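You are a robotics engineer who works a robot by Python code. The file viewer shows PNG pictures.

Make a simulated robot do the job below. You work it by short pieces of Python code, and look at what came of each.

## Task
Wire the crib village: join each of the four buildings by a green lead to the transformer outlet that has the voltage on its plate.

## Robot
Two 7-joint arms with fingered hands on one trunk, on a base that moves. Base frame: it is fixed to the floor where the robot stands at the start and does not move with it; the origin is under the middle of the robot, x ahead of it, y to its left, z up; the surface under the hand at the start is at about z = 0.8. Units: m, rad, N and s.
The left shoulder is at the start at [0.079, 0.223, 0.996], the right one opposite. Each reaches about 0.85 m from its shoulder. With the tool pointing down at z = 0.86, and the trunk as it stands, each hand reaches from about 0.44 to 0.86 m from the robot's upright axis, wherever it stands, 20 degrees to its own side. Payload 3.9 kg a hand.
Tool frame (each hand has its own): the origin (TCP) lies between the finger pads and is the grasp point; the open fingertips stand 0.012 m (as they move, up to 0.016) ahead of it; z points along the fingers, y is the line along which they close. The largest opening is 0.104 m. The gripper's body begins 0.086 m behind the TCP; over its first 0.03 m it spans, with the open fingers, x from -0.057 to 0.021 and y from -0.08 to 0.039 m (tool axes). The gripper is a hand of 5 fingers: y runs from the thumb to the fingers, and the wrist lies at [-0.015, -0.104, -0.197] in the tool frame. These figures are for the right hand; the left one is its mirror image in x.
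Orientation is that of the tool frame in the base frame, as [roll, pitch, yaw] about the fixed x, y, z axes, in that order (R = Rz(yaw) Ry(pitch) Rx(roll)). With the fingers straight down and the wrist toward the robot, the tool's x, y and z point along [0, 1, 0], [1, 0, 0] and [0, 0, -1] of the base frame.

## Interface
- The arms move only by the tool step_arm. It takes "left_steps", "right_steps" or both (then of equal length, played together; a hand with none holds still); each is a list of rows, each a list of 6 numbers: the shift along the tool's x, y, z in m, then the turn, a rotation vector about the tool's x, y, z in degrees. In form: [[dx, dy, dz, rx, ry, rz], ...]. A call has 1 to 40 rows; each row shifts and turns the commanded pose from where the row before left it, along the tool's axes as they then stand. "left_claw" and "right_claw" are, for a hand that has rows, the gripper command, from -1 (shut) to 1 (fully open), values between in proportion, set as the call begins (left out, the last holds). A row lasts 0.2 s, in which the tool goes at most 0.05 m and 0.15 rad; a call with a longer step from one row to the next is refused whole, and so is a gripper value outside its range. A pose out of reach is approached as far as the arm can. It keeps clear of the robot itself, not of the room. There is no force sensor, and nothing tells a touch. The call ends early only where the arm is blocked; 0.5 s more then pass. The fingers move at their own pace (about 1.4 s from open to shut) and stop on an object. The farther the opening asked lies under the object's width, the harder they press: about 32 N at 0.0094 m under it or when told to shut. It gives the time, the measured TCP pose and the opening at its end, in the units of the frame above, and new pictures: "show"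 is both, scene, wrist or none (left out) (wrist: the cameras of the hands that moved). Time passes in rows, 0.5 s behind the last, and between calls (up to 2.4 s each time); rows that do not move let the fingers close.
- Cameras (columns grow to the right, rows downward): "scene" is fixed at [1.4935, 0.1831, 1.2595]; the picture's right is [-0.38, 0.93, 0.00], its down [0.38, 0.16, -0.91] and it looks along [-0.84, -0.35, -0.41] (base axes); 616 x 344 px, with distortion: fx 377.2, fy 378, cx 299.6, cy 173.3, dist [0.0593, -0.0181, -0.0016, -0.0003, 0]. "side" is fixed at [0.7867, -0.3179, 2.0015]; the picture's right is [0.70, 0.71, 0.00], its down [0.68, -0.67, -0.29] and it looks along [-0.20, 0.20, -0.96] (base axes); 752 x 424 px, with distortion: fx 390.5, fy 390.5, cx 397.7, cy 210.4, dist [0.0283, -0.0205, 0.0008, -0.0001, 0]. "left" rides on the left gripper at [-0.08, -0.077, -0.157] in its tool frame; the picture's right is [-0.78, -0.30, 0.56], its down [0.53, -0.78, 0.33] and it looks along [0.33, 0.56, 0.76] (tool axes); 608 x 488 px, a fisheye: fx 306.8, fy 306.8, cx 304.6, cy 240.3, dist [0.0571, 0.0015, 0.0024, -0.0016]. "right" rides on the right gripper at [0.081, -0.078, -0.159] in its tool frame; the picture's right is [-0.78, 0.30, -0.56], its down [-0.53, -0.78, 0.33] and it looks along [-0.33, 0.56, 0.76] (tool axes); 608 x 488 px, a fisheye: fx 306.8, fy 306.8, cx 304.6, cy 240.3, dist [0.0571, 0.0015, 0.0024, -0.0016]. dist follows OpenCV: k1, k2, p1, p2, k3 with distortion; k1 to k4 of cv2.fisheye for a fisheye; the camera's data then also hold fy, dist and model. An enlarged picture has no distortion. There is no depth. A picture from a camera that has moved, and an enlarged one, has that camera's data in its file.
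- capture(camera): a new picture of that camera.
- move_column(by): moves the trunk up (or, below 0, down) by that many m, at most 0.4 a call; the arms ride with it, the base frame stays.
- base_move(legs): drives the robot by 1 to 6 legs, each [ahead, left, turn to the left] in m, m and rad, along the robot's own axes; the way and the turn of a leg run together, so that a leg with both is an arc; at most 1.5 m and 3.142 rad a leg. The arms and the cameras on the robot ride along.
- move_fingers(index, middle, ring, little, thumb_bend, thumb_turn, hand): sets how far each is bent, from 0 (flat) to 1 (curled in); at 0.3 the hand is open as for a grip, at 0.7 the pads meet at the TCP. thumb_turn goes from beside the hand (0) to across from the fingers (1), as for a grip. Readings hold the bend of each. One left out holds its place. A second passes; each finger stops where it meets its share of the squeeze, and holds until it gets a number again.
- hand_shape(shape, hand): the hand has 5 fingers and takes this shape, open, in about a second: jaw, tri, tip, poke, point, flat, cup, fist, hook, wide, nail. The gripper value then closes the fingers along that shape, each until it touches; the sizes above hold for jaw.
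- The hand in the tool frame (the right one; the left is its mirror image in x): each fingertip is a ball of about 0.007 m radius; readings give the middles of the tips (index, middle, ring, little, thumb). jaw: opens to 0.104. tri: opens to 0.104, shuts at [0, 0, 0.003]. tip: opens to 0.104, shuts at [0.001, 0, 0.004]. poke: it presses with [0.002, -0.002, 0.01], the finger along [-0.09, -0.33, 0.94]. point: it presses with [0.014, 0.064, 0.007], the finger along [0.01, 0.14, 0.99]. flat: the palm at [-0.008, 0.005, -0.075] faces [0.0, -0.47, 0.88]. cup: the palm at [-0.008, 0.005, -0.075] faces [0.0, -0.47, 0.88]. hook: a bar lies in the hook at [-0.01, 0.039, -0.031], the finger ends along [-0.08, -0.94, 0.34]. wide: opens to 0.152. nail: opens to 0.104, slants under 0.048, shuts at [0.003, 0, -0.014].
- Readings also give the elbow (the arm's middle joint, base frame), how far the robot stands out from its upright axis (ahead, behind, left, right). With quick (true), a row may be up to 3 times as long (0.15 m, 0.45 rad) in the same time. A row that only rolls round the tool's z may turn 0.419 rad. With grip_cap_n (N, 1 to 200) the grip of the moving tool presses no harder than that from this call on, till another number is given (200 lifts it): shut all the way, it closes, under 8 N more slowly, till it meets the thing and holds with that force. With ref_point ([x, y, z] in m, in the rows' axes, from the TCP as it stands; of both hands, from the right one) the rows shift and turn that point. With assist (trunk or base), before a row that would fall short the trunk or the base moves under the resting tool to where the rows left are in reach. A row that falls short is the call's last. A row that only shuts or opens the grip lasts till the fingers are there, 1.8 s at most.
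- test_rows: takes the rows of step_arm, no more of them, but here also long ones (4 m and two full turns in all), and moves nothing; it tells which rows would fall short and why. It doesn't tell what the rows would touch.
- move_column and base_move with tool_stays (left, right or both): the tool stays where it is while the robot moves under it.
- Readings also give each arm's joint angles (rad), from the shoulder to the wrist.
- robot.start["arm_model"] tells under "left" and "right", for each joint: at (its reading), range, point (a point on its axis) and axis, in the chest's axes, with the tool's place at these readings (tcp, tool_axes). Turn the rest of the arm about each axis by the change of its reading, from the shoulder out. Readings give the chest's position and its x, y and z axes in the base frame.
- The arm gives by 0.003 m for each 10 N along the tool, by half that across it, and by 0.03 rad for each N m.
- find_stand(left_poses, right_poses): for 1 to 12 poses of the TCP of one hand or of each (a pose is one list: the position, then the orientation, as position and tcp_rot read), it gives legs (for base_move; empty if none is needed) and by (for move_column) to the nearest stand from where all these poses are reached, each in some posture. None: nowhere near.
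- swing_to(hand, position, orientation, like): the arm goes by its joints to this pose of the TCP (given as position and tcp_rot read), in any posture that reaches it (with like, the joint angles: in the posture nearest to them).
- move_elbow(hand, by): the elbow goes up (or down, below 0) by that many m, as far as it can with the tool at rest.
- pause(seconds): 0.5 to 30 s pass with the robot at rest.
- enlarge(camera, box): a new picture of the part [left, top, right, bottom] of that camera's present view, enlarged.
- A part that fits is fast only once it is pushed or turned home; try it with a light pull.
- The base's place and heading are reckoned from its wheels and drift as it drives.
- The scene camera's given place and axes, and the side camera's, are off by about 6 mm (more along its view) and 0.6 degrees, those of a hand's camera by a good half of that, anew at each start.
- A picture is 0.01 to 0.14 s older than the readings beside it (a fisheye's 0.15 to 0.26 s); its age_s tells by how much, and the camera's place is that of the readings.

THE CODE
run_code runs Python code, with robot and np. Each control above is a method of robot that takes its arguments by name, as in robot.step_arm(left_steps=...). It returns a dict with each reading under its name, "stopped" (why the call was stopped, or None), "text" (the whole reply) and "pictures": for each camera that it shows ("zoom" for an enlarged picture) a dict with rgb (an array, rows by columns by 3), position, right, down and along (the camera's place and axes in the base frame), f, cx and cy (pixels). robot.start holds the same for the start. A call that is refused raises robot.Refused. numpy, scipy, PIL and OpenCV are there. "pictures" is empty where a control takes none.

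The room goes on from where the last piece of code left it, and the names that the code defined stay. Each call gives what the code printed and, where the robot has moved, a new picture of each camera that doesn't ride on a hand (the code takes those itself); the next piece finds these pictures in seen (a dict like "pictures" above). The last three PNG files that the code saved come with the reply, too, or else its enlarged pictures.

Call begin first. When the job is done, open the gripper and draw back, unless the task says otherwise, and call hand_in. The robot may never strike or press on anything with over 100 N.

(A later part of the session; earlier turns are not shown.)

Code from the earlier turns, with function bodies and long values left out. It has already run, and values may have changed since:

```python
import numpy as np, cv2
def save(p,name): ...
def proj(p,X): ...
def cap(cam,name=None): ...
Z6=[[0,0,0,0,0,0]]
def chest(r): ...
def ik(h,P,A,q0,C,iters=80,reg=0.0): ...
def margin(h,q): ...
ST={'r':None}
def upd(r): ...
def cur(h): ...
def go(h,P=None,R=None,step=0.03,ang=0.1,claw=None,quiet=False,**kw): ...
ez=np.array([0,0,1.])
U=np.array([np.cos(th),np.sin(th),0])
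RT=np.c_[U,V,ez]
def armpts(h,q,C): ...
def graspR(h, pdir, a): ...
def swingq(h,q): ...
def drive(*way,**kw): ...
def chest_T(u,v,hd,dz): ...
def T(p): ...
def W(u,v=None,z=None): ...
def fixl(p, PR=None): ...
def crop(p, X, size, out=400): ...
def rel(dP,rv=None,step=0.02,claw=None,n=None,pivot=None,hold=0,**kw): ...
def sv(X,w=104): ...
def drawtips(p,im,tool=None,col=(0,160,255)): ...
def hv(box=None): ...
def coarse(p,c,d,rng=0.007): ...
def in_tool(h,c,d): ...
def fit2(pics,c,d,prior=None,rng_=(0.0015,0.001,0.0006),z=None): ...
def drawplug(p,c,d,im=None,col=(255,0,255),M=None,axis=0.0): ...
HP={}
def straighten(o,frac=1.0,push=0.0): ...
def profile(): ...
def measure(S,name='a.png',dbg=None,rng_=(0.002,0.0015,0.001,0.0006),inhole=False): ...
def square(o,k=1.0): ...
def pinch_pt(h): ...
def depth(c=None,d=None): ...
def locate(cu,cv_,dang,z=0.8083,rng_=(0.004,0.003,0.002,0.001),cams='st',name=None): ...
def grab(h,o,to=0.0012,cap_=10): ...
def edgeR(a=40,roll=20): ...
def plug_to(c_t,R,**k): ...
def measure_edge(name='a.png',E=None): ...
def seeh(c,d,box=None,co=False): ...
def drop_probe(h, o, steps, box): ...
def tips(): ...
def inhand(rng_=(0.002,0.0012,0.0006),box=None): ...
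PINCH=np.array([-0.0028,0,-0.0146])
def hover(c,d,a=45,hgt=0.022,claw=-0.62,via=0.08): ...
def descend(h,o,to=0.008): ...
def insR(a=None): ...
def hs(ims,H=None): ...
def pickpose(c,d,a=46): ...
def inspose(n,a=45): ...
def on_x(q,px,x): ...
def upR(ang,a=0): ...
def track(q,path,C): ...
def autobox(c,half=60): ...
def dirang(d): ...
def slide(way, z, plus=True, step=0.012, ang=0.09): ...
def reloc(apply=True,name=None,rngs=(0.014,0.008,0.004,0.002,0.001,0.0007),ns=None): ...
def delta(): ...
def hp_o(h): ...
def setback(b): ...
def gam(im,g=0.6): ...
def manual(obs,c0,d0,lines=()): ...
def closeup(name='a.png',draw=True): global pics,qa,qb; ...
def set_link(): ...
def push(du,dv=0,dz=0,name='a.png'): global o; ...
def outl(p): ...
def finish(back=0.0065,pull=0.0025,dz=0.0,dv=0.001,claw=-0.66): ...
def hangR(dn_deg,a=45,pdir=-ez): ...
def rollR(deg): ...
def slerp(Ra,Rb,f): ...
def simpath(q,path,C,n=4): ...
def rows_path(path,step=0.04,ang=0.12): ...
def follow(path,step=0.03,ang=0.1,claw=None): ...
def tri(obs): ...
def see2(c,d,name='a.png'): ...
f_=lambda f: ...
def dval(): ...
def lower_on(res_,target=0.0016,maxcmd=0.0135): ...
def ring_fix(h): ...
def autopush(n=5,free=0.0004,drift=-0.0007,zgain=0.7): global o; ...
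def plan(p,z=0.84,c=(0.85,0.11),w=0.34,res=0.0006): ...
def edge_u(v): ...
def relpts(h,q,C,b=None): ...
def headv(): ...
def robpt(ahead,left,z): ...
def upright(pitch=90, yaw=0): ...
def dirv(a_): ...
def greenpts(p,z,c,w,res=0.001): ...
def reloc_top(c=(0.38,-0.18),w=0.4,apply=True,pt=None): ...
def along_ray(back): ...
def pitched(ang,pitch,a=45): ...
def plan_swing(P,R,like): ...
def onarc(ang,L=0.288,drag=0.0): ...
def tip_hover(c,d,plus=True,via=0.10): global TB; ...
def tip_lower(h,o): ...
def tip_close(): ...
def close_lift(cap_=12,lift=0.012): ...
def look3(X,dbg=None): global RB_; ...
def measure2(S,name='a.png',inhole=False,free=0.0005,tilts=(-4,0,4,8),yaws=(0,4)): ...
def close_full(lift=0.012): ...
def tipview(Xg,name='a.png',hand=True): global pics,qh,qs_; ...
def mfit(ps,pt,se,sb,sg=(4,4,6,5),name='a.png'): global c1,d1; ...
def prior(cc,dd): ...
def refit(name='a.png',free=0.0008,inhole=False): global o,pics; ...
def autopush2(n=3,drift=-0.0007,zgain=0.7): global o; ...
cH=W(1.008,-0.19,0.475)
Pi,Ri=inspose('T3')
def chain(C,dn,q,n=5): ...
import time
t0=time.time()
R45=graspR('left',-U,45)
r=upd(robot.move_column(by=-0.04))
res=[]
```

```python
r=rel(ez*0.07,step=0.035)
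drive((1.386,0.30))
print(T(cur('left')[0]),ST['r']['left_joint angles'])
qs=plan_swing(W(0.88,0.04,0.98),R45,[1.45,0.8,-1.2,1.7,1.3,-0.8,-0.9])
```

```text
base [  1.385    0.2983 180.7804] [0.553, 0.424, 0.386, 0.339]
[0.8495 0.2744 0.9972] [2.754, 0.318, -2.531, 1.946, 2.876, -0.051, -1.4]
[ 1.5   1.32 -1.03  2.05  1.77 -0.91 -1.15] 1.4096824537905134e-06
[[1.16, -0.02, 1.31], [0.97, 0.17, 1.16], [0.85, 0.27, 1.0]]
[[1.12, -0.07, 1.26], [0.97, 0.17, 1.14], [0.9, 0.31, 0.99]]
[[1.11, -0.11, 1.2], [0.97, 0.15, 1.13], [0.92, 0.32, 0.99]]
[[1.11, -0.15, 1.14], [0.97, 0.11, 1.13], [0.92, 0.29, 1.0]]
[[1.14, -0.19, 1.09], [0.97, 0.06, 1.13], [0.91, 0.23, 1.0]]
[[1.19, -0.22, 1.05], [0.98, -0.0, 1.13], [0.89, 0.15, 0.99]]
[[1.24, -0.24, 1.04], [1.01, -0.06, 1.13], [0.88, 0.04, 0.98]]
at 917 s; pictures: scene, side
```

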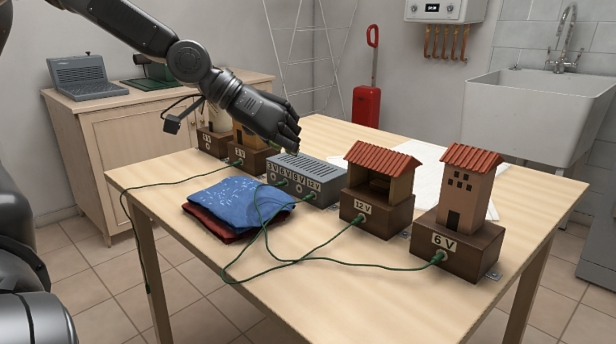

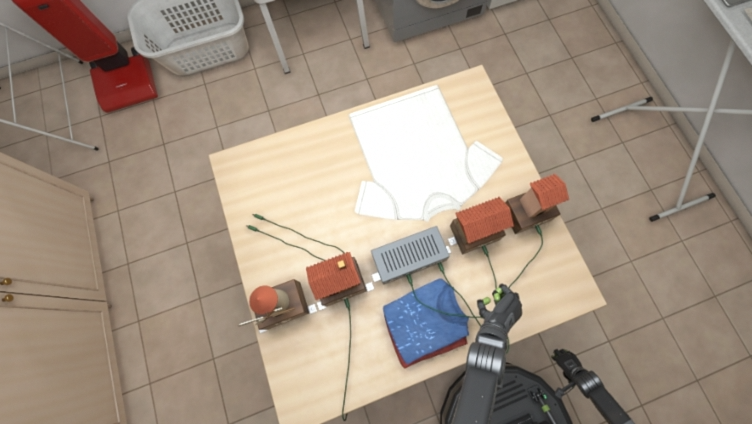

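```python
swingq('left',qs)
r=go('left',W(0.86,0.04,0.94),R45)
x=reloc(name='a.png',rngs=(0.006,0.004,0.002,0.001,0.0007)); x=reloc(apply=False,rngs=(0.002,0.001,0.0007))
R45=graspR('left',-U,45); cH=W(1.008,-0.19,0.475); Rh=hangR(200); Ph=cH+ez*0.006-Rh@PINCH; Th=T(Ph); print(Th)
down=[((1.0,-0.08,0.94),R45),((1.10,-0.13,0.86),slerp(R45,Rh,0.3)),((1.11,-0.15,0.68),slerp(R45,Rh,0.75)),((1.075,-0.168,0.53),Rh)]
rows,ends=rows_path(down,0.05,0.15); print(len(rows),ends,robot.test_rows(left_steps=rows)['text'])
C=chest(ST['r']); dt=np.array([0.72,0,0.69]); _=simpath(np.array(ST['r']['left_joint angles']),[(tuple(T(cur('left')[0])),cur('left')[1])]+down,C)
```

```text
left [1.559, 1.335, -1.07, 2.056, 1.789, -0.904, -1.145] [0.522, 0.426, 0.61, 0.339]
left at [ 0.7766 -0.3286  0.9406] err [-1.2926  1.4429  0.6   ] ang [-0.27  0.15  0.17] w 0.0179 q [1.477, 1.295, -1.11, 2.012, 1.723, -0.827, -1.189]
reg shift [1.8 0.  1.2] rot [-0.12 -0.43  0.14] n [588] inl 581 med 0.36
frame -22.14 [-0.0353 -0.0418  0.    ] base [  1.3867   0.2986 180.8487]
reg shift [-0.3  0.3  1.2] rot [-0.11 -0.44  0.06] n [591] inl 585 med 0.36
[ 1.0002 -0.1929  0.4687]
24 [4, 10, 19, 24] every row is in reach
left fingertips at the last pose, as now bent (base frame): [[0.904, -0.62, 0.541], [0.937, -0.601, 0.556], [0.955, -0.599, 0.551], [0.967, -0.598, 0.547], [0.906, -0.587, 0.542]]
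(np.float64(0.8601725384545077), np.float64(0.040305147770122805), np.float64(0.9406)) [-1.   -0.    0.02] [ 1.48  1.28 -1.11  2.    1.71 -0.83 -1.18] e 0.0000 m 0.51 [[1.23, -0.24, 1.02], [0.99, -0.06, 1.09]]
(1.0, -0.08, 0.94) [-1.    0.    0.02] [ 1.43  1.92 -1.18  2.16  2.36 -0.81 -1.86] e 0.0001 m 0.35 [[1.43, -0.24, 1.08], [1.13, -0.18, 1.09]]
(1.1, -0.13, 0.86) [-0.82  0.52 -0.25] [ 1.36  2.04 -1.22  2.25  2.04 -1.22 -2.4 ] e 0.0001 m 0.26 [[1.46, -0.23, 1.1], [1.16, -0.18, 1.07]]
(1.11, -0.15, 0.68) [-0.19  0.46 -0.87] [ 0.89  1.54 -1.51  2.38  0.6  -1.48 -2.4 ] e 0.0000 m 0.13 [[1.32, -0.25, 1.02], [1.16, -0.04, 0.87]]
(1.075, -0.168, 0.53) [ 0.02  0.01 -1.  ] [ 0.7   1.05 -1.77  1.79 -0.04 -1.6  -2.58] e 0.0000 m 0.41 [[1.25, -0.2, 0.89], [1.18, -0.02, 0.66]]
at 922 s; pictures: scene, side, a.png
```

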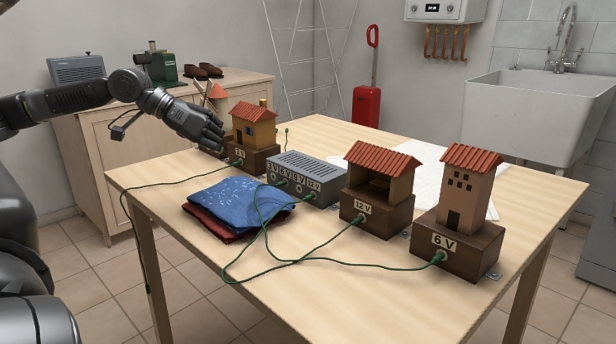

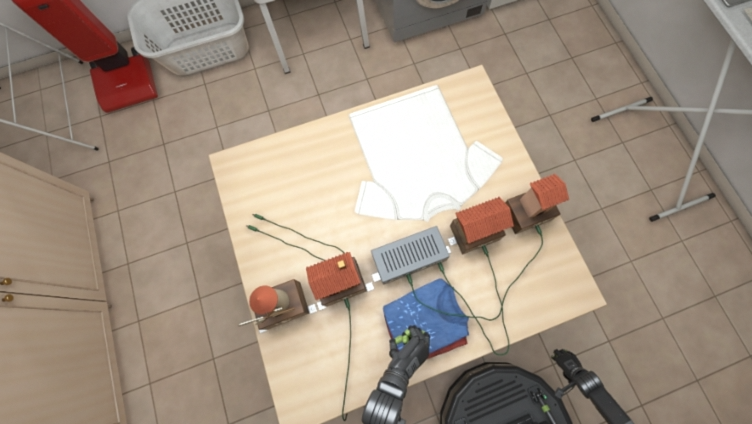

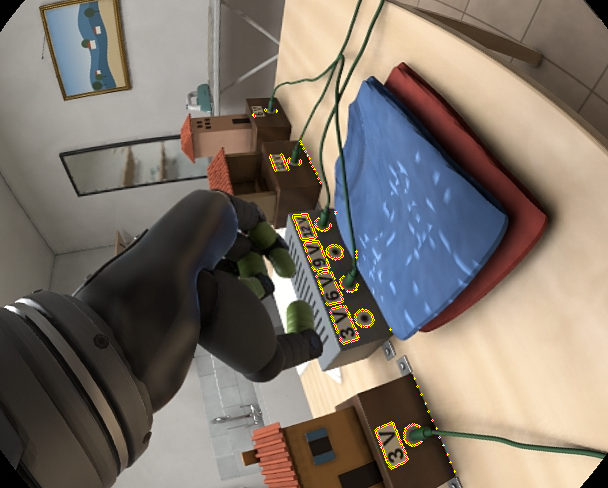

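```python
ok=follow(down,step=0.035,ang=0.11,claw=-0.5)
r=upd(robot.pause(seconds=0.5))
h=fixl(cap('left')); im=drawplug(h,cH,-ez); p1=sv(cH+ez*0.05,160)
save(hs([im,drawplug(p1,cH,-ez)],488),'a.png')
```

```text
(1.0, -0.08, 0.94) err 2.5 [1.459, 1.936, -1.197, 2.161, 2.375, -0.836, -1.869] elbow [ 1.43 -0.23  1.08] w 0.0261
(1.1, -0.13, 0.86) err 2.0 [1.375, 2.047, -1.227, 2.253, 2.039, -1.23, -2.402] elbow [ 1.45 -0.22  1.1 ] w 0.0261
(1.11, -0.15, 0.68) err 2.4 [0.911, 1.548, -1.531, 2.389, 0.6, -1.48, -2.405] elbow [ 1.32 -0.25  1.03] w 0.0261
(1.075, -0.168, 0.53) err 2.0 [0.733, 1.052, -1.817, 1.78, -0.026, -1.585, -2.553] elbow [ 1.24 -0.2   0.89] w 0.0261
at 932 s; pictures: scene, side, a.png
```

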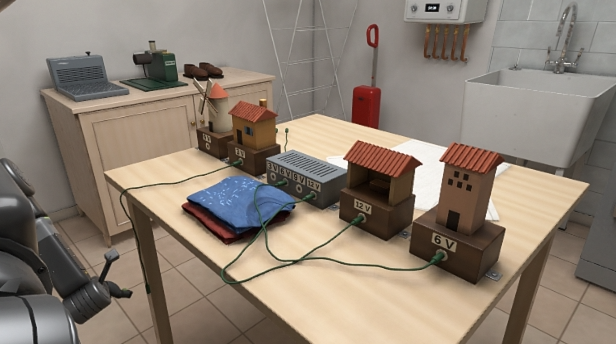

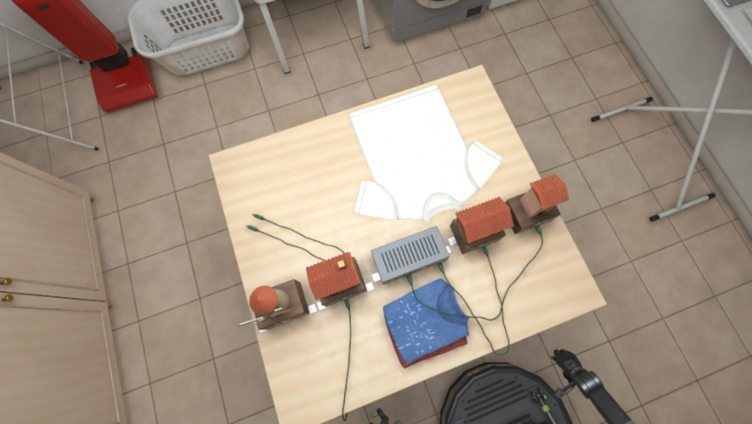

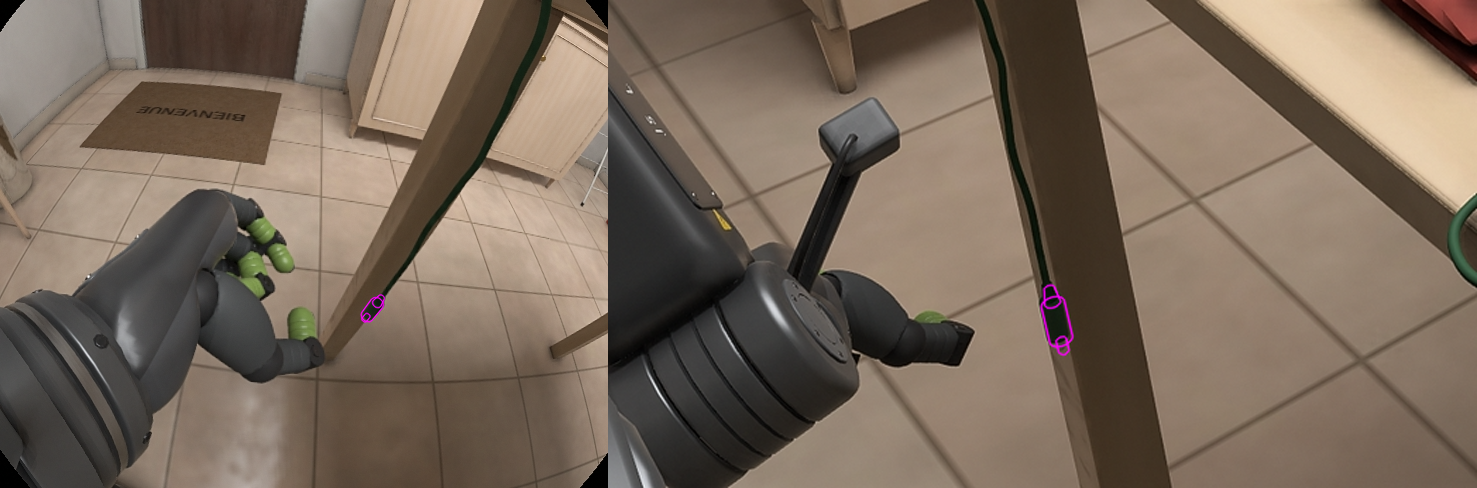

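```python
h1=hv(autobox(cH,45))
hd_=dirv(200); Ph=cH+ez*0.006-Rh@PINCH
r=go('left',Ph-hd_*0.04,Rh,step=0.02); r=upd(robot.pause(seconds=0.5))
h2=hv(autobox(cH,50)); ps=sv(cH)
cs=[coarse(p,cH,-ez,0.012)[0] for p in (h1,h2,ps)]
X=tri([(p,proj(p,c_)) for p,c_ in zip((h1,h2,ps),cs)])
o=fit2([h1,h2,ps],X,-ez,rng_=(0.003,0.002,0.001,0.0007)); print(T(o['c']),o['d']@RT,o['n'],o['med'])
ims=[]
for p in (h1,h2,ps):
    q=crop(p,o['c'],0.07,450); q['rgb']=gam(q['rgb'],0.6); ims.append(drawplug(q,o['c'],o['d']))
save(np.hstack(ims),'a.png')
```

```text
left at [ 0.8578 -0.5982  0.4663] err [-0.5692  0.6169 -2.3963] ang [-0.31 -0.07  0.21] w 0.0261 q [0.717, 0.881, -1.794, 1.443, 0.005, -1.421, -2.564]
tri [ 1.0083 -0.188   0.4808] [array([1.6, 5.2]), array([-10.8,  -9.1]), array([ 2.1, -0.8])]
[ 1.0098 -0.1873  0.4803] [ 0.0107 -0.0004 -0.9999] [23, 2, 37] 0.522925620900545
at 934 s; pictures: scene, side, a.png
```

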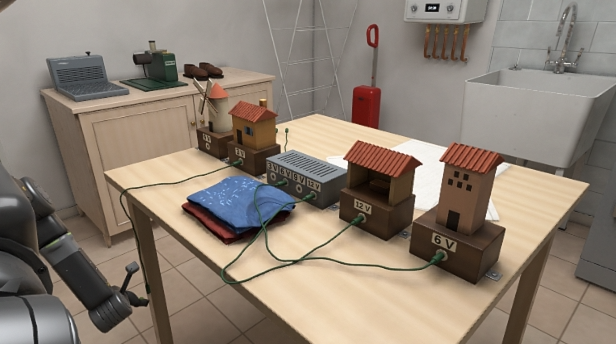

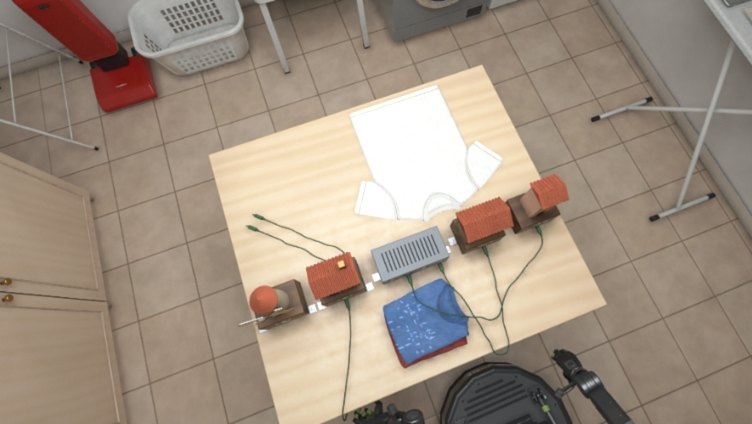

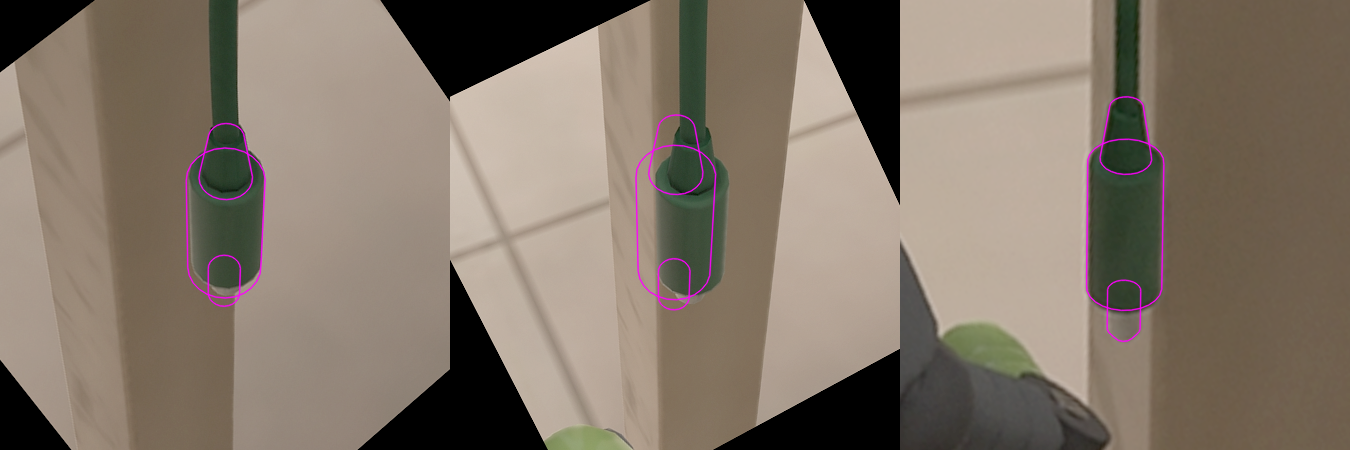

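```python
fs=[]
for p,c_ in zip((h1,h2),cs):
    w_=c_-p['position']; w_/=np.linalg.norm(w_); best=None
    for s_ in (0,0.007,0.014,0.021):
        c0=c_+w_*s_; k=fit2([p],c0,-ez,prior=lambda cc,dd:np.r_[(cc-c0)/0.02,(dd+ez)/0.02],rng_=(0.003,0.002,0.001,0.0006))
        if best is None or k['n'][0]-10*k['med']>best['n'][0]-10*best['med']: best=k
    print(T(best['c']),best['d']@RT,best['n'],best['med']); fs.append(best)
X=tri([(p,proj(p,k['c'])) for p,k in zip((h1,h2),fs)])
o=fit2([h1,h2],X,-ez,prior=lambda cc,dd:np.r_[(dd+ez)/0.03],rng_=(0.002,0.001,0.0007)); print(T(o['c']),o['d']@RT,o['n'],o['med'])
ims=[]
for p in (h1,h2,ps):
    q=crop(p,o['c'],0.07,450); q['rgb']=gam(q['rgb'],0.6); ims.append(drawplug(q,o['c'],o['d']))
save(np.hstack(ims),'a.png')
```

```text
[ 1.0025 -0.1961  0.4656] [-0.0102 -0.0044 -0.9999] [31] 0.27152234414488663
[ 1.0024 -0.197   0.4647] [-0.0098 -0.0174 -0.9998] [40] 0.29105880152960895
tri [ 1.0034 -0.1949  0.4679] [array([ 0.3, -0.2]), array([-0.3,  0.2])]
[ 1.0031 -0.1954  0.4669] [-0.011  -0.0133 -0.9999] [31, 41] 0.5479282709993307
at 934 s; pictures: a.png
```

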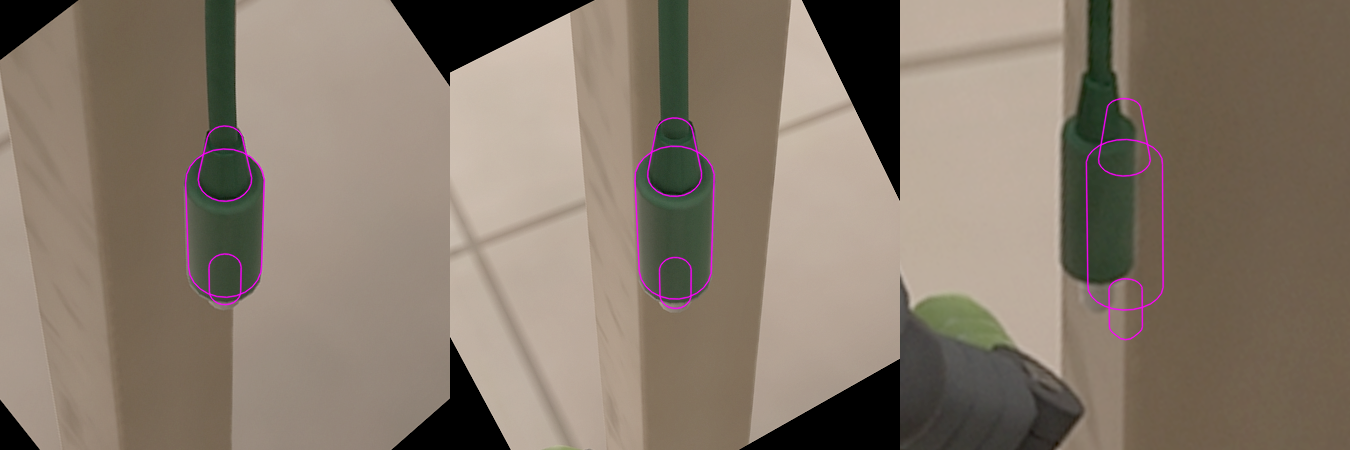

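```python
cH=o['c']; dH=-ez; Ph=cH+ez*0.006-Rh@PINCH
r=go('left',Ph-hd_*0.014,Rh,step=0.012); r=upd(robot.pause(seconds=0.5))
def hangsee(name='a.png'):
    global o,h
    h=hv(autobox(cH,55)); c0=coarse(h,cH,dH,0.004)[0]; best=None
    for s_ in (0,0.002,-0.002):
        k=fit2([h],c0+ez*s_,dH,prior=lambda cc,dd:np.r_[(cc-cH)/0.002,(dd+ez)/0.02],rng_=(0.002,0.001,0.0006))
        if best is None or k['n'][0]>best['n'][0]: best=k
    o=best; HP['c'],HP['d']=in_tool(h,o['c'],o['d']); print(T(o['c']),o['n'],'tool',(HP['c']*1000).round(1),HP['d'].round(3),delta(),ST['r']['left_grip_width'])
    q=crop(sv(cH),cH,0.09,500); hq=dict(h); hq['rgb']=gam(h['rgb'],0.7)
    save(hs([drawtips(hq,drawplug(hq,o['c'],o['d'])),gam(q['rgb'],0.6)],500),name)
hangsee()
```

```text
left at [ 0.8272 -0.6016  0.4622] err [ 1.3795 -0.5896  1.6515] ang [-0.15 -0.13 -0.01] w 0.0261 q [0.745, 0.853, -1.778, 1.337, 0.031, -1.337, -2.609]
[ 1.0038 -0.1938  0.4685] [28] tool [-9.5 -0.9 -0.6] [ 0.718 -0.022  0.696] delta 14.9 back 4.2 side 0.4 0.0261
at 935 s; pictures: scene, side, a.png
```

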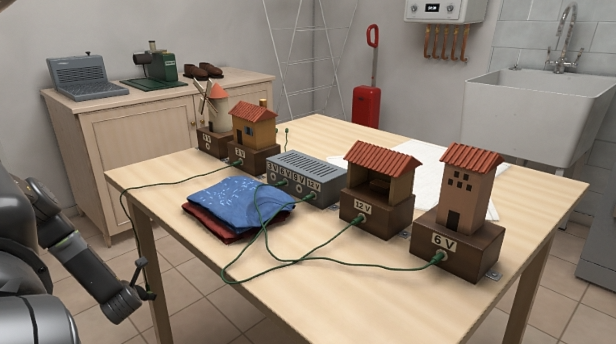

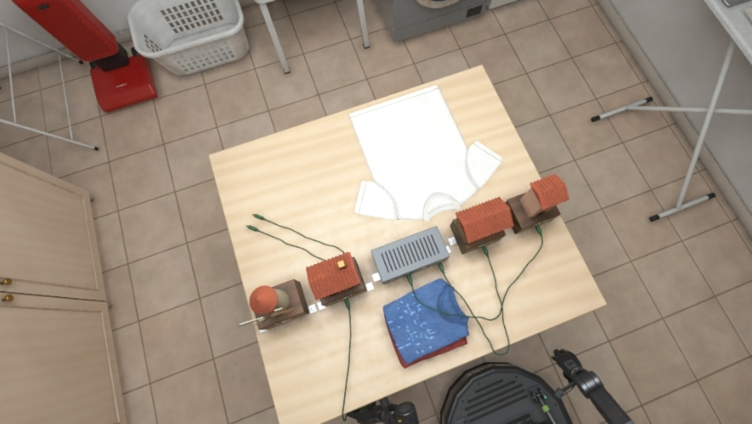

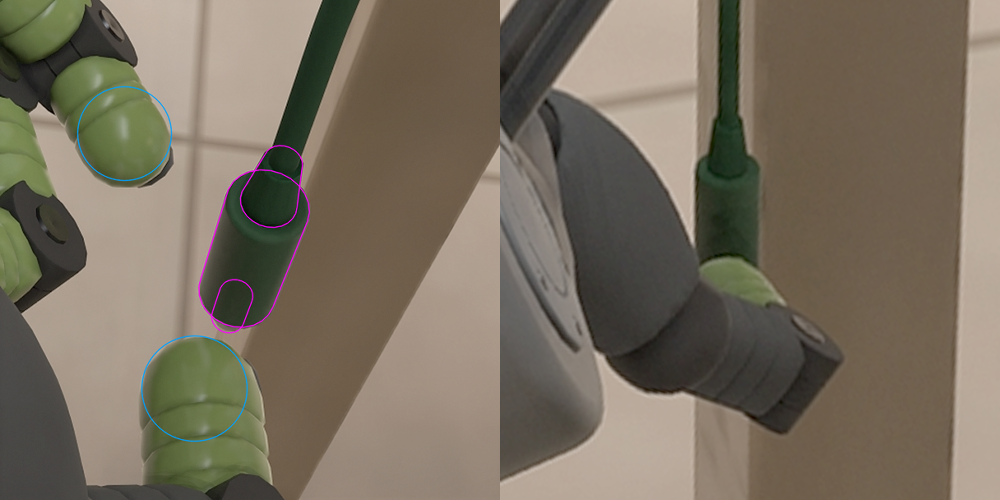

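```python
cH=o['c']
r=rel(hd_*0.0158+ez*0.001,step=0.005,hold=1)
r=upd(robot.step_arm(left_steps=Z6,left_claw=-0.64))
hangsee()
```

```text
[ 1.0043 -0.1932  0.4703] [19] tool [  1.9  -1.6 -12.3] [ 0.706 -0.012  0.708] delta -2.1 back 4.7 side 1.5 0.0168
at 938 s; pictures: scene, side, a.png
```

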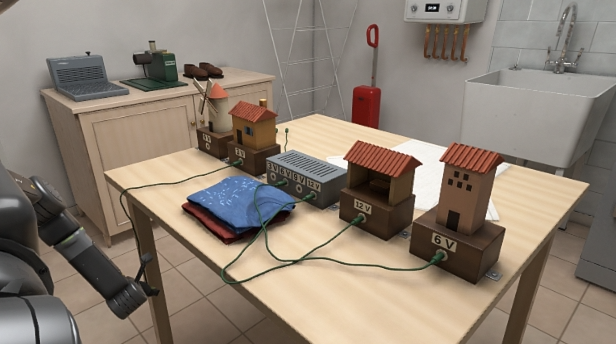

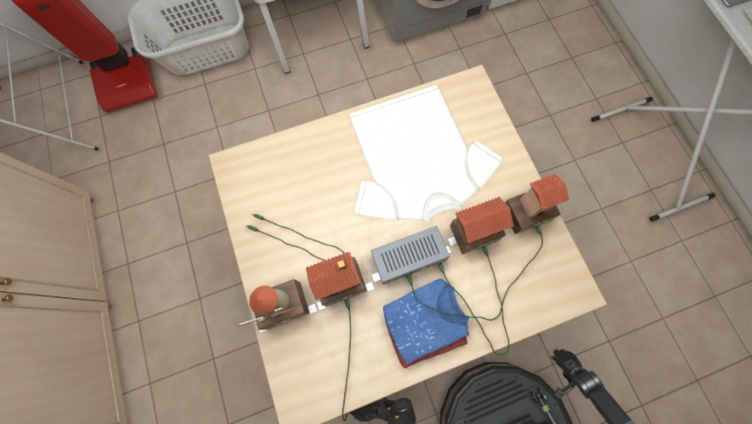

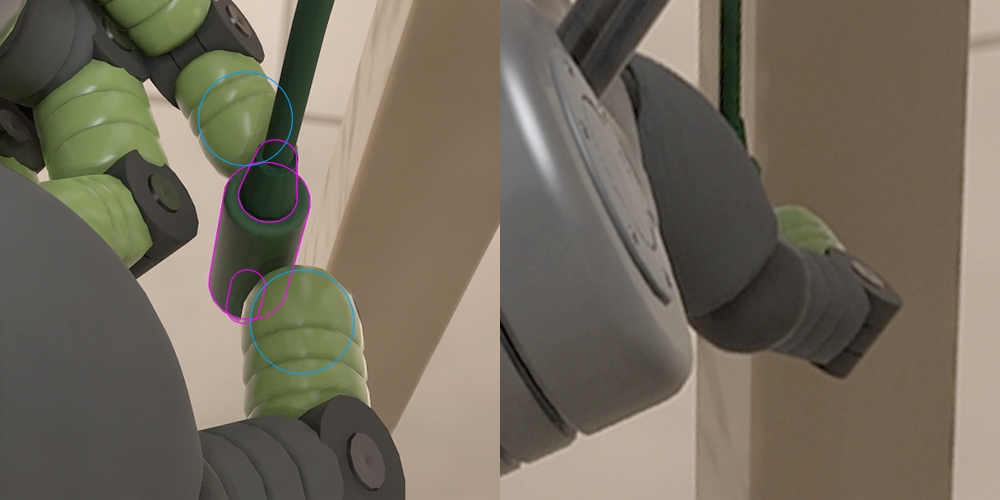

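```python
r=rel(-hd_*0.0013+ez*0.0008,step=0.002,hold=1)
hangsee(); print(np.array(ST['r']['left_fingertips'])[[0,4]].tolist())
r=upd(robot.step_arm(left_steps=Z6,left_claw=-1,grip_cap_n=5)); r=upd(robot.pause(seconds=0.6)); print(r['left_grip_width'],np.array(r['left_fingertips'])[[0,4]].tolist())
h,o=inhand(); print(delta())
r=upd(robot.step_arm(left_steps=Z6,left_claw=-1,grip_cap_n=200)); r=upd(robot.pause(seconds=0.5)); print(r['left_grip_width'],np.array(r['left_fingertips'])[[0,4]].tolist())
h2,o2=inhand(); print(delta())
save(hs([drawtips(h,drawplug(h,o['c'],o['d'])),drawtips(h2,drawplug(h2,o2['c'],o2['d']))],600),'b.png')
```

```text
[ 1.0046 -0.193   0.4704] [22] tool [  1.7  -1.5 -11.9] [ 0.705 -0.012  0.709] delta -1.7 back 4.9 side 1.4 0.0176
[[-0.0032, 0.0165, -0.0136], [-0.0026, -0.0167, -0.0148]]
0.0067 [[-0.0025, 0.0096, -0.0129], [-0.0031, -0.0128, -0.0151]]
in hand [  1.3  -1.2 -10.4] [ 0.659 -0.007  0.752] a 49 delta -0.7 sep 22.5 [19] w 0.0067
delta -0.7 back 5.4 side -0.4
0.0047 [[-0.0035, 0.0098, -0.0132], [-0.0027, -0.0108, -0.0158]]
in hand [  3.2  -0.7 -11.1] [ 0.716 -0.064  0.695] a 44 delta -1.9 sep 20.8 [16] w 0.0047
delta -1.9 back 6.9 side 0.2
at 941 s; pictures: scene, side, a.png, b.png
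```

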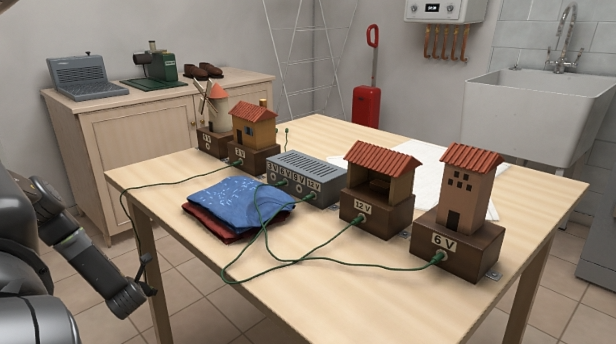

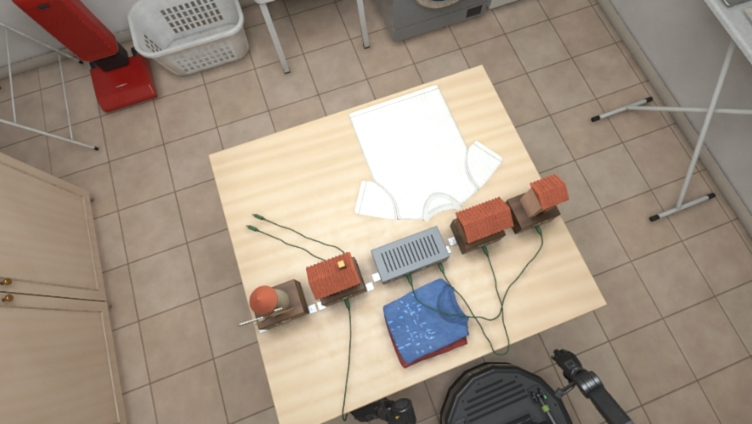

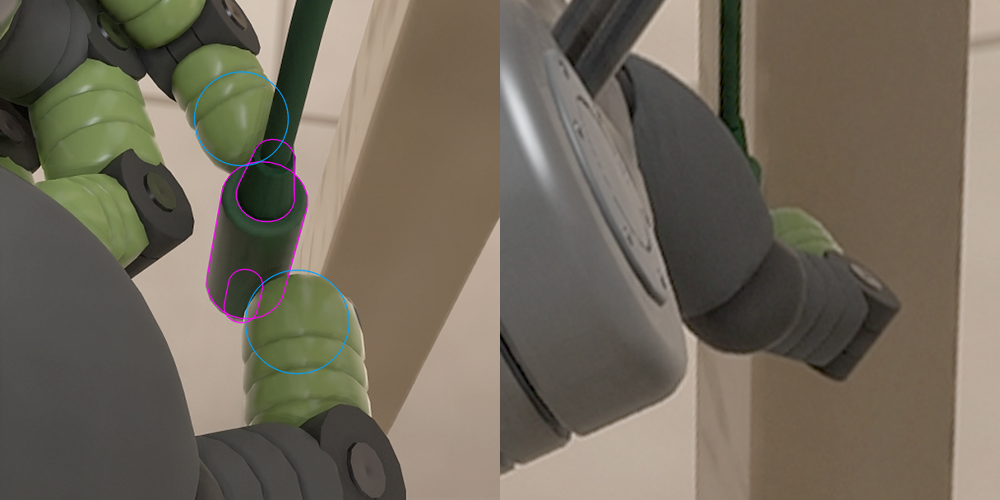

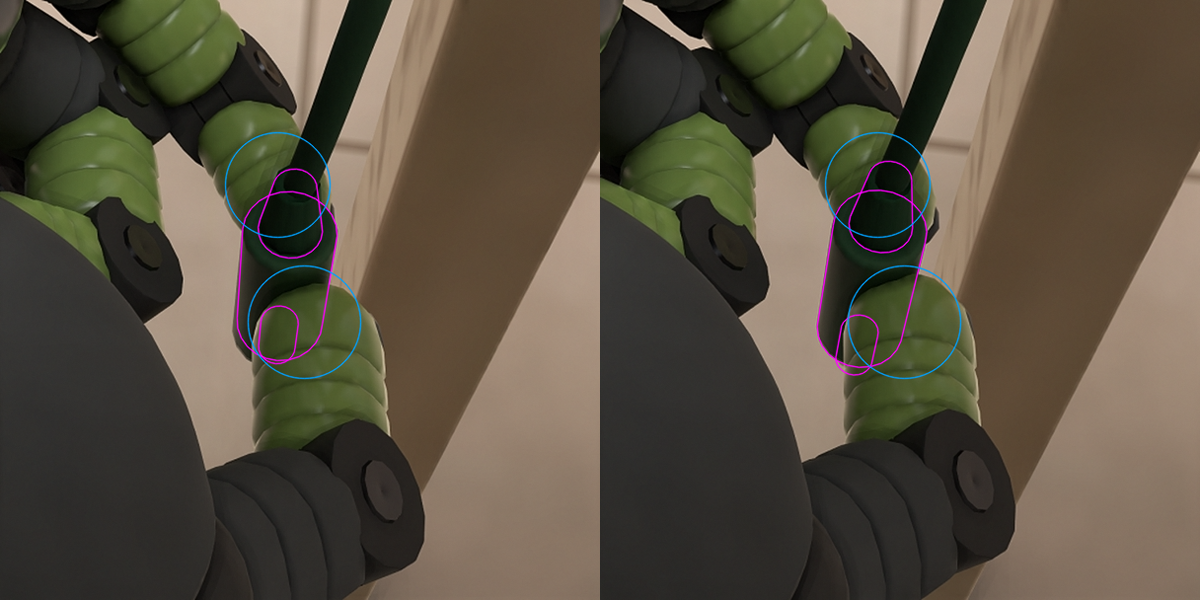

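```python
ims=[drawplug(h2,o2['c'],o2['d'])]
for i in range(2):
    r=upd(robot.pause(seconds=4)); h3,o3=inhand(); print(delta(),np.array(r['left_fingertips'])[[0,4]].tolist()); ims.append(drawplug(h3,o2['c'],o2['d']))
save(hs([gam(i,0.7) for i in ims],500),'b.png')
```

```text
in hand [  2.   -1.8 -12.6] [ 0.713 -0.074  0.697] a 44 delta -3.1 sep 20.2 [18] w 0.0053
delta -3.1 back 5.8 side -0.1 [[-0.0049, 0.0082, -0.0141], [-0.0038, -0.012, -0.0148]]
in hand [  1.7  -1.8 -12.6] [ 0.718 -0.01   0.695] a 44 delta -3.2 sep 20.2 [14] w 0.005
delta -3.2 back 5.9 side -0.1 [[-0.0058, 0.0081, -0.014], [-0.0038, -0.012, -0.0148]]
at 949 s; pictures: scene, side, b.png
```

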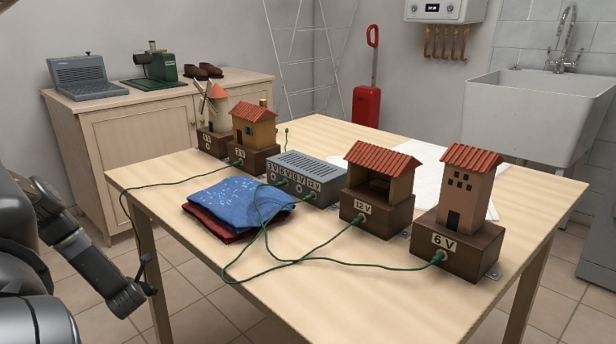

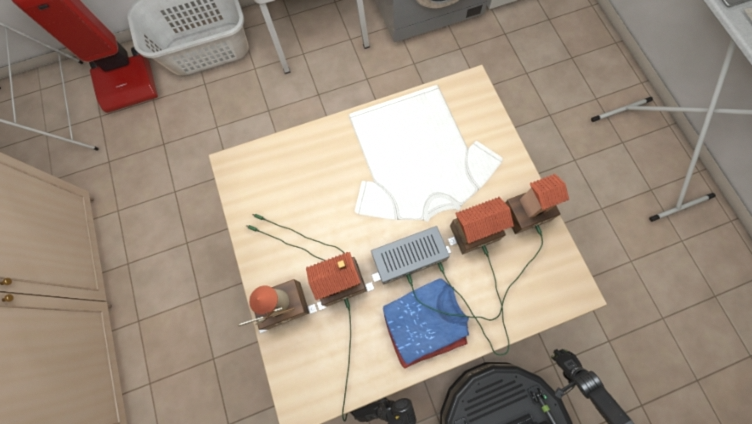

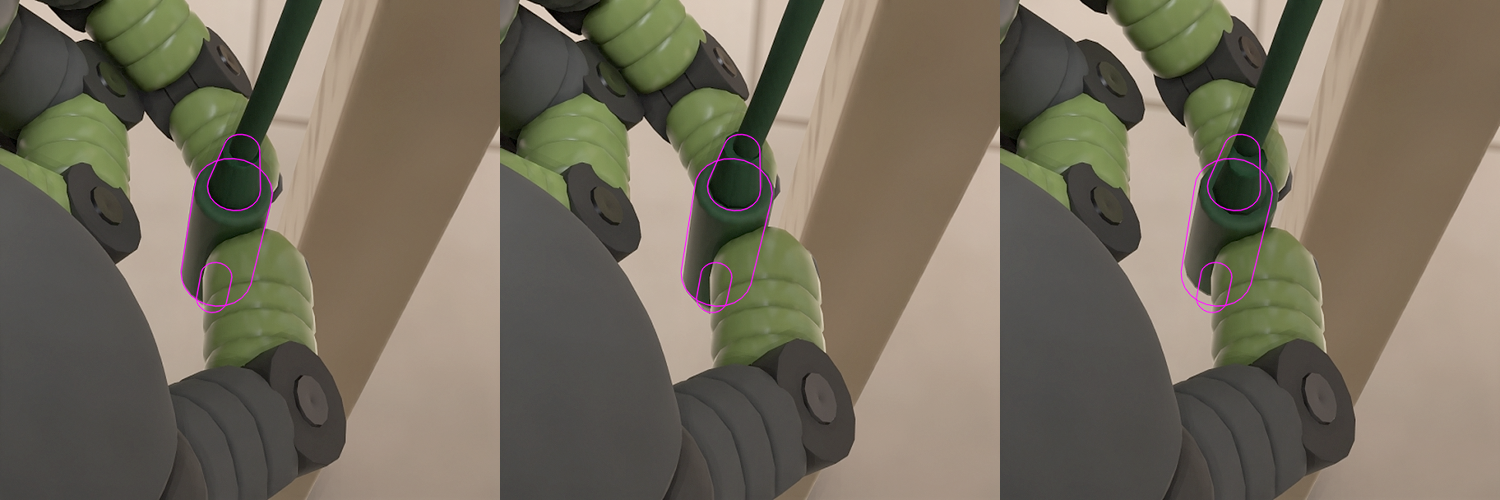

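```python
r=upd(robot.step_arm(left_steps=Z6,left_claw=-0.62))
r=rel(-hd_*0.0022,step=0.002,hold=1); r=upd(robot.pause(seconds=3))
hangsee(); a1=HP['c'].copy(); r=upd(robot.pause(seconds=0.6)); hangsee(); print(np.array(ST['r']['left_fingertips'])[[0,4]].tolist())
def dnom(): d=HP['d']; n=np.array([d[2],0,-d[0]]); return (PINCH-HP['c'])@n/np.linalg.norm(n)*1000
print(dnom())
```

```text
[ 1.0052 -0.1936  0.4682] [24] tool [ 0.4 -0.8 -9. ] [0.693 0.004 0.721] delta 1.2 back 5.7 side -0.3 0.0197
[ 1.0054 -0.1929  0.4689] [23] tool [ 0.2 -1.3 -9.7] [ 0.701 -0.007  0.713] delta 0.9 back 5.0 side 0.3 0.0197
[[-0.0022, 0.0162, -0.0132], [-0.0031, -0.0183, -0.0147]]
1.2312604667951534
at 955 s; pictures: scene, side, a.png
```

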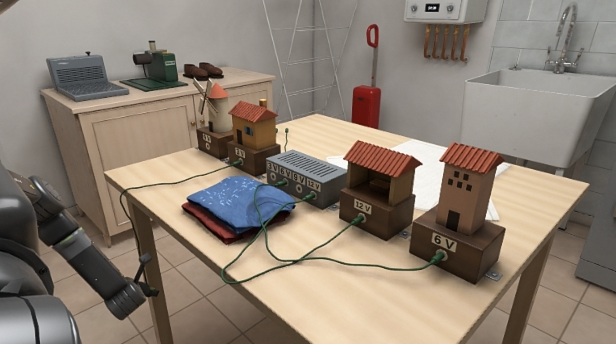

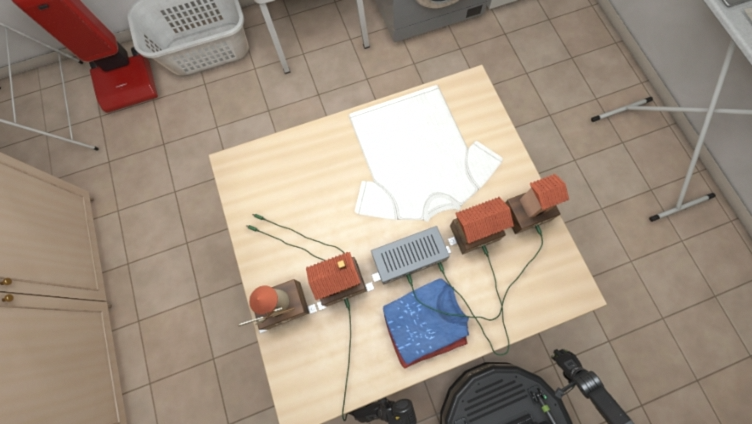

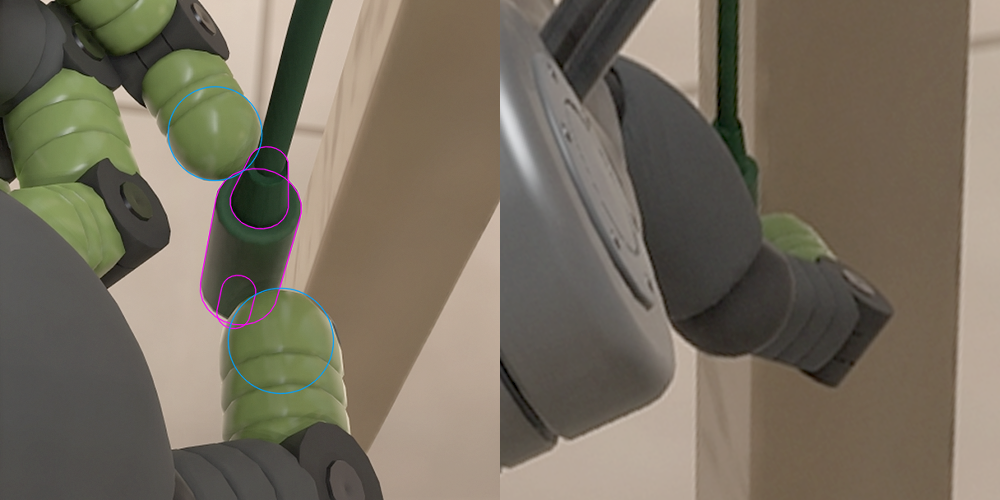

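```python
r=rel(hd_*0.0007,step=0.002,hold=1); hangsee(); print(dnom())
r=upd(robot.step_arm(left_steps=Z6,left_claw=-1,grip_cap_n=5)); r=upd(robot.pause(seconds=0.6)); 
h,o=inhand(); print(delta(),dnom(),np.array(r['left_fingertips'])[[0,4]].tolist()); ims=[drawplug(h,o['c'],o['d'])]
r=upd(robot.step_arm(left_steps=Z6,left_claw=-1,grip_cap_n=200))
for t_ in (0.5,4):
    r=upd(robot.pause(seconds=t_)); h3,o3=inhand(); print(delta(),dnom(),np.array(r['left_fingertips'])[[0,4]].tolist()); ims.append(drawplug(h3,o['c'],o['d']))
save(hs([gam(i,0.7) for i in ims],500),'b.png')
```

```text
[ 1.0053 -0.1935  0.469 ] [24] tool [-0.1 -0.8 -9.6] [0.696 0.003 0.718] delta 1.2 back 4.9 side -0.2 0.0197
1.505958352258005
in hand [ 0.7 -1.2 -7.6] [ 0.697 -0.036  0.716] a 46 delta 1.6 sep 23.1 [18] w 0.0064
delta 1.6 back 7.7 side -0.2 2.372516399701721 [[-0.0041, 0.01, -0.0127], [-0.0029, -0.0129, -0.0158]]
in hand [ 0.2 -1.9 -7.9] [ 0.7   -0.037  0.713] a 46 delta 1.8 sep 22.0 [16] w 0.004
delta 1.8 back 7.1 side -0.1 2.523368123846263 [[-0.004, 0.0089, -0.0127], [-0.0029, -0.0129, -0.0158]]
in hand [ 0.6 -1.6 -7.2] [ 0.702 -0.047  0.711] a 45 delta 2.1 sep 22.0 [18] w 0.0039
delta 2.1 back 7.8 side -0.4 2.81047223671077 [[-0.004, 0.0089, -0.0127], [-0.0029, -0.0129, -0.0158]]
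at 963 s; pictures: scene, side, a.png, b.png
```

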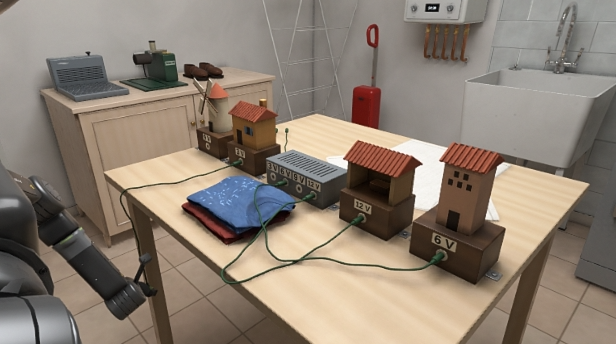

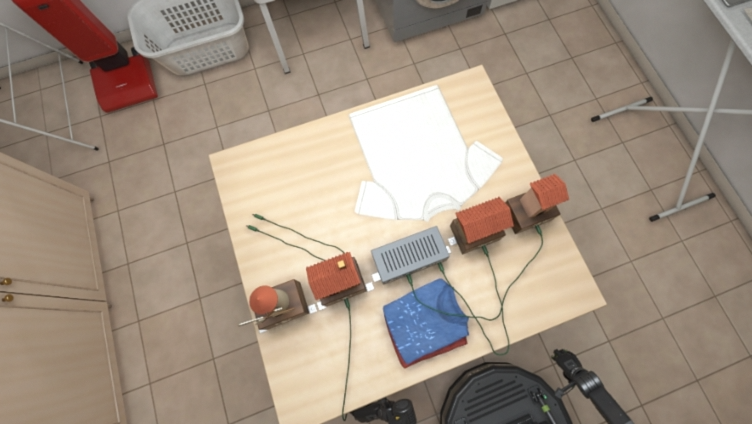

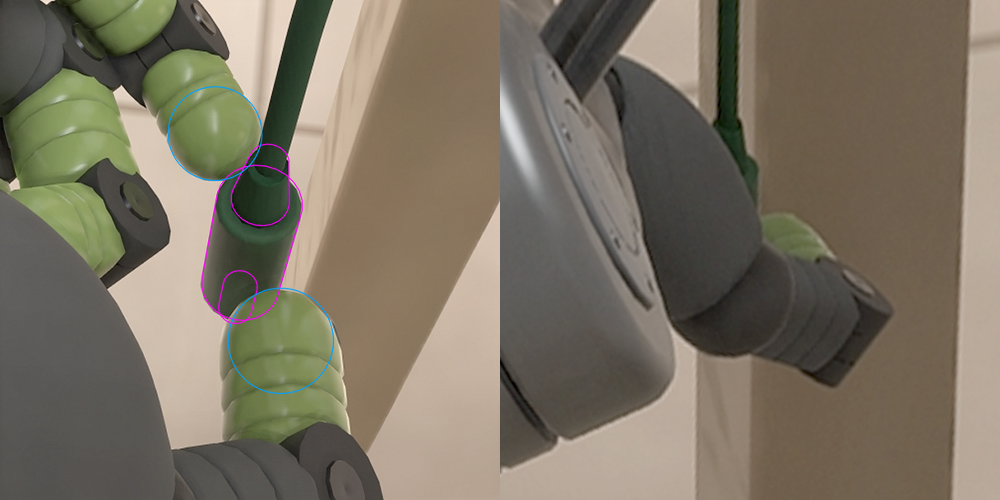

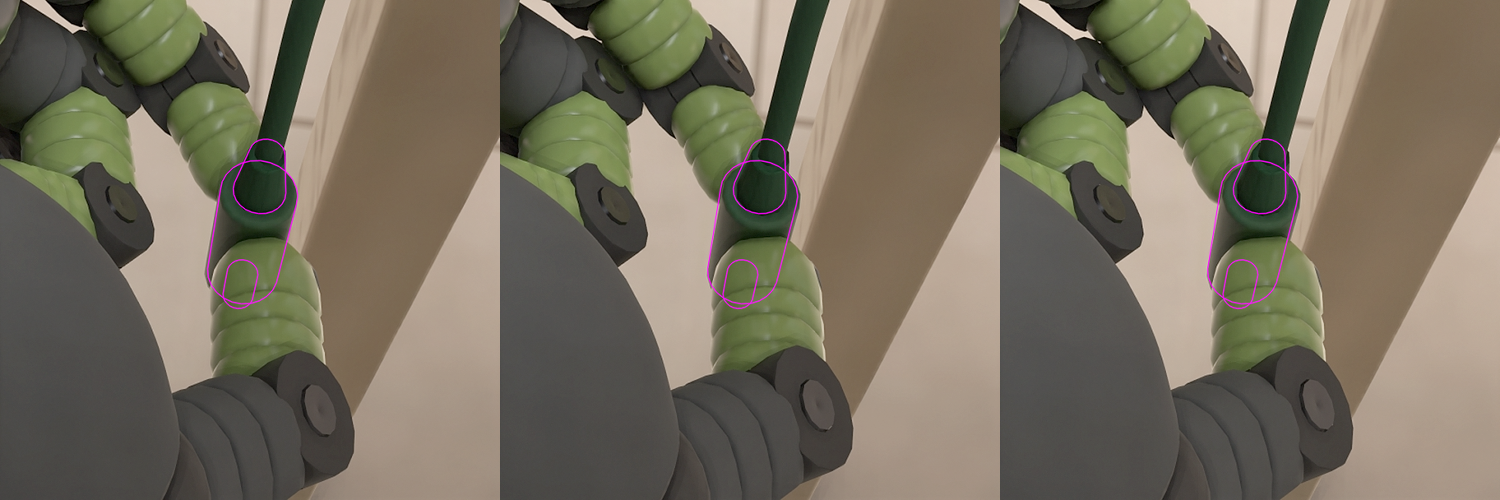

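```python
r=upd(robot.step_arm(left_steps=Z6,left_claw=-0.62))
r=rel(-hd_*0.005,step=0.005); r=rel(hd_*0.0058,step=0.003,hold=1); r=upd(robot.pause(seconds=2))
hangsee(); print(dnom()); r=upd(robot.pause(seconds=0.6)); hangsee(); print(dnom())
```

```text
[ 1.0049 -0.1941  0.4698] [23] tool [  1.4  -1.4 -10.8] [ 0.708 -0.001  0.706] delta -0.3 back 5.6 side 0.7 0.0201
-0.2852287190835792
[ 1.0049 -0.194   0.4699] [22] tool [  1.4  -1.5 -10.9] [ 0.708 -0.004  0.707] delta -0.3 back 5.5 side 0.8 0.0201
-0.3351726150809776
at 969 s; pictures: scene, side, a.png
```

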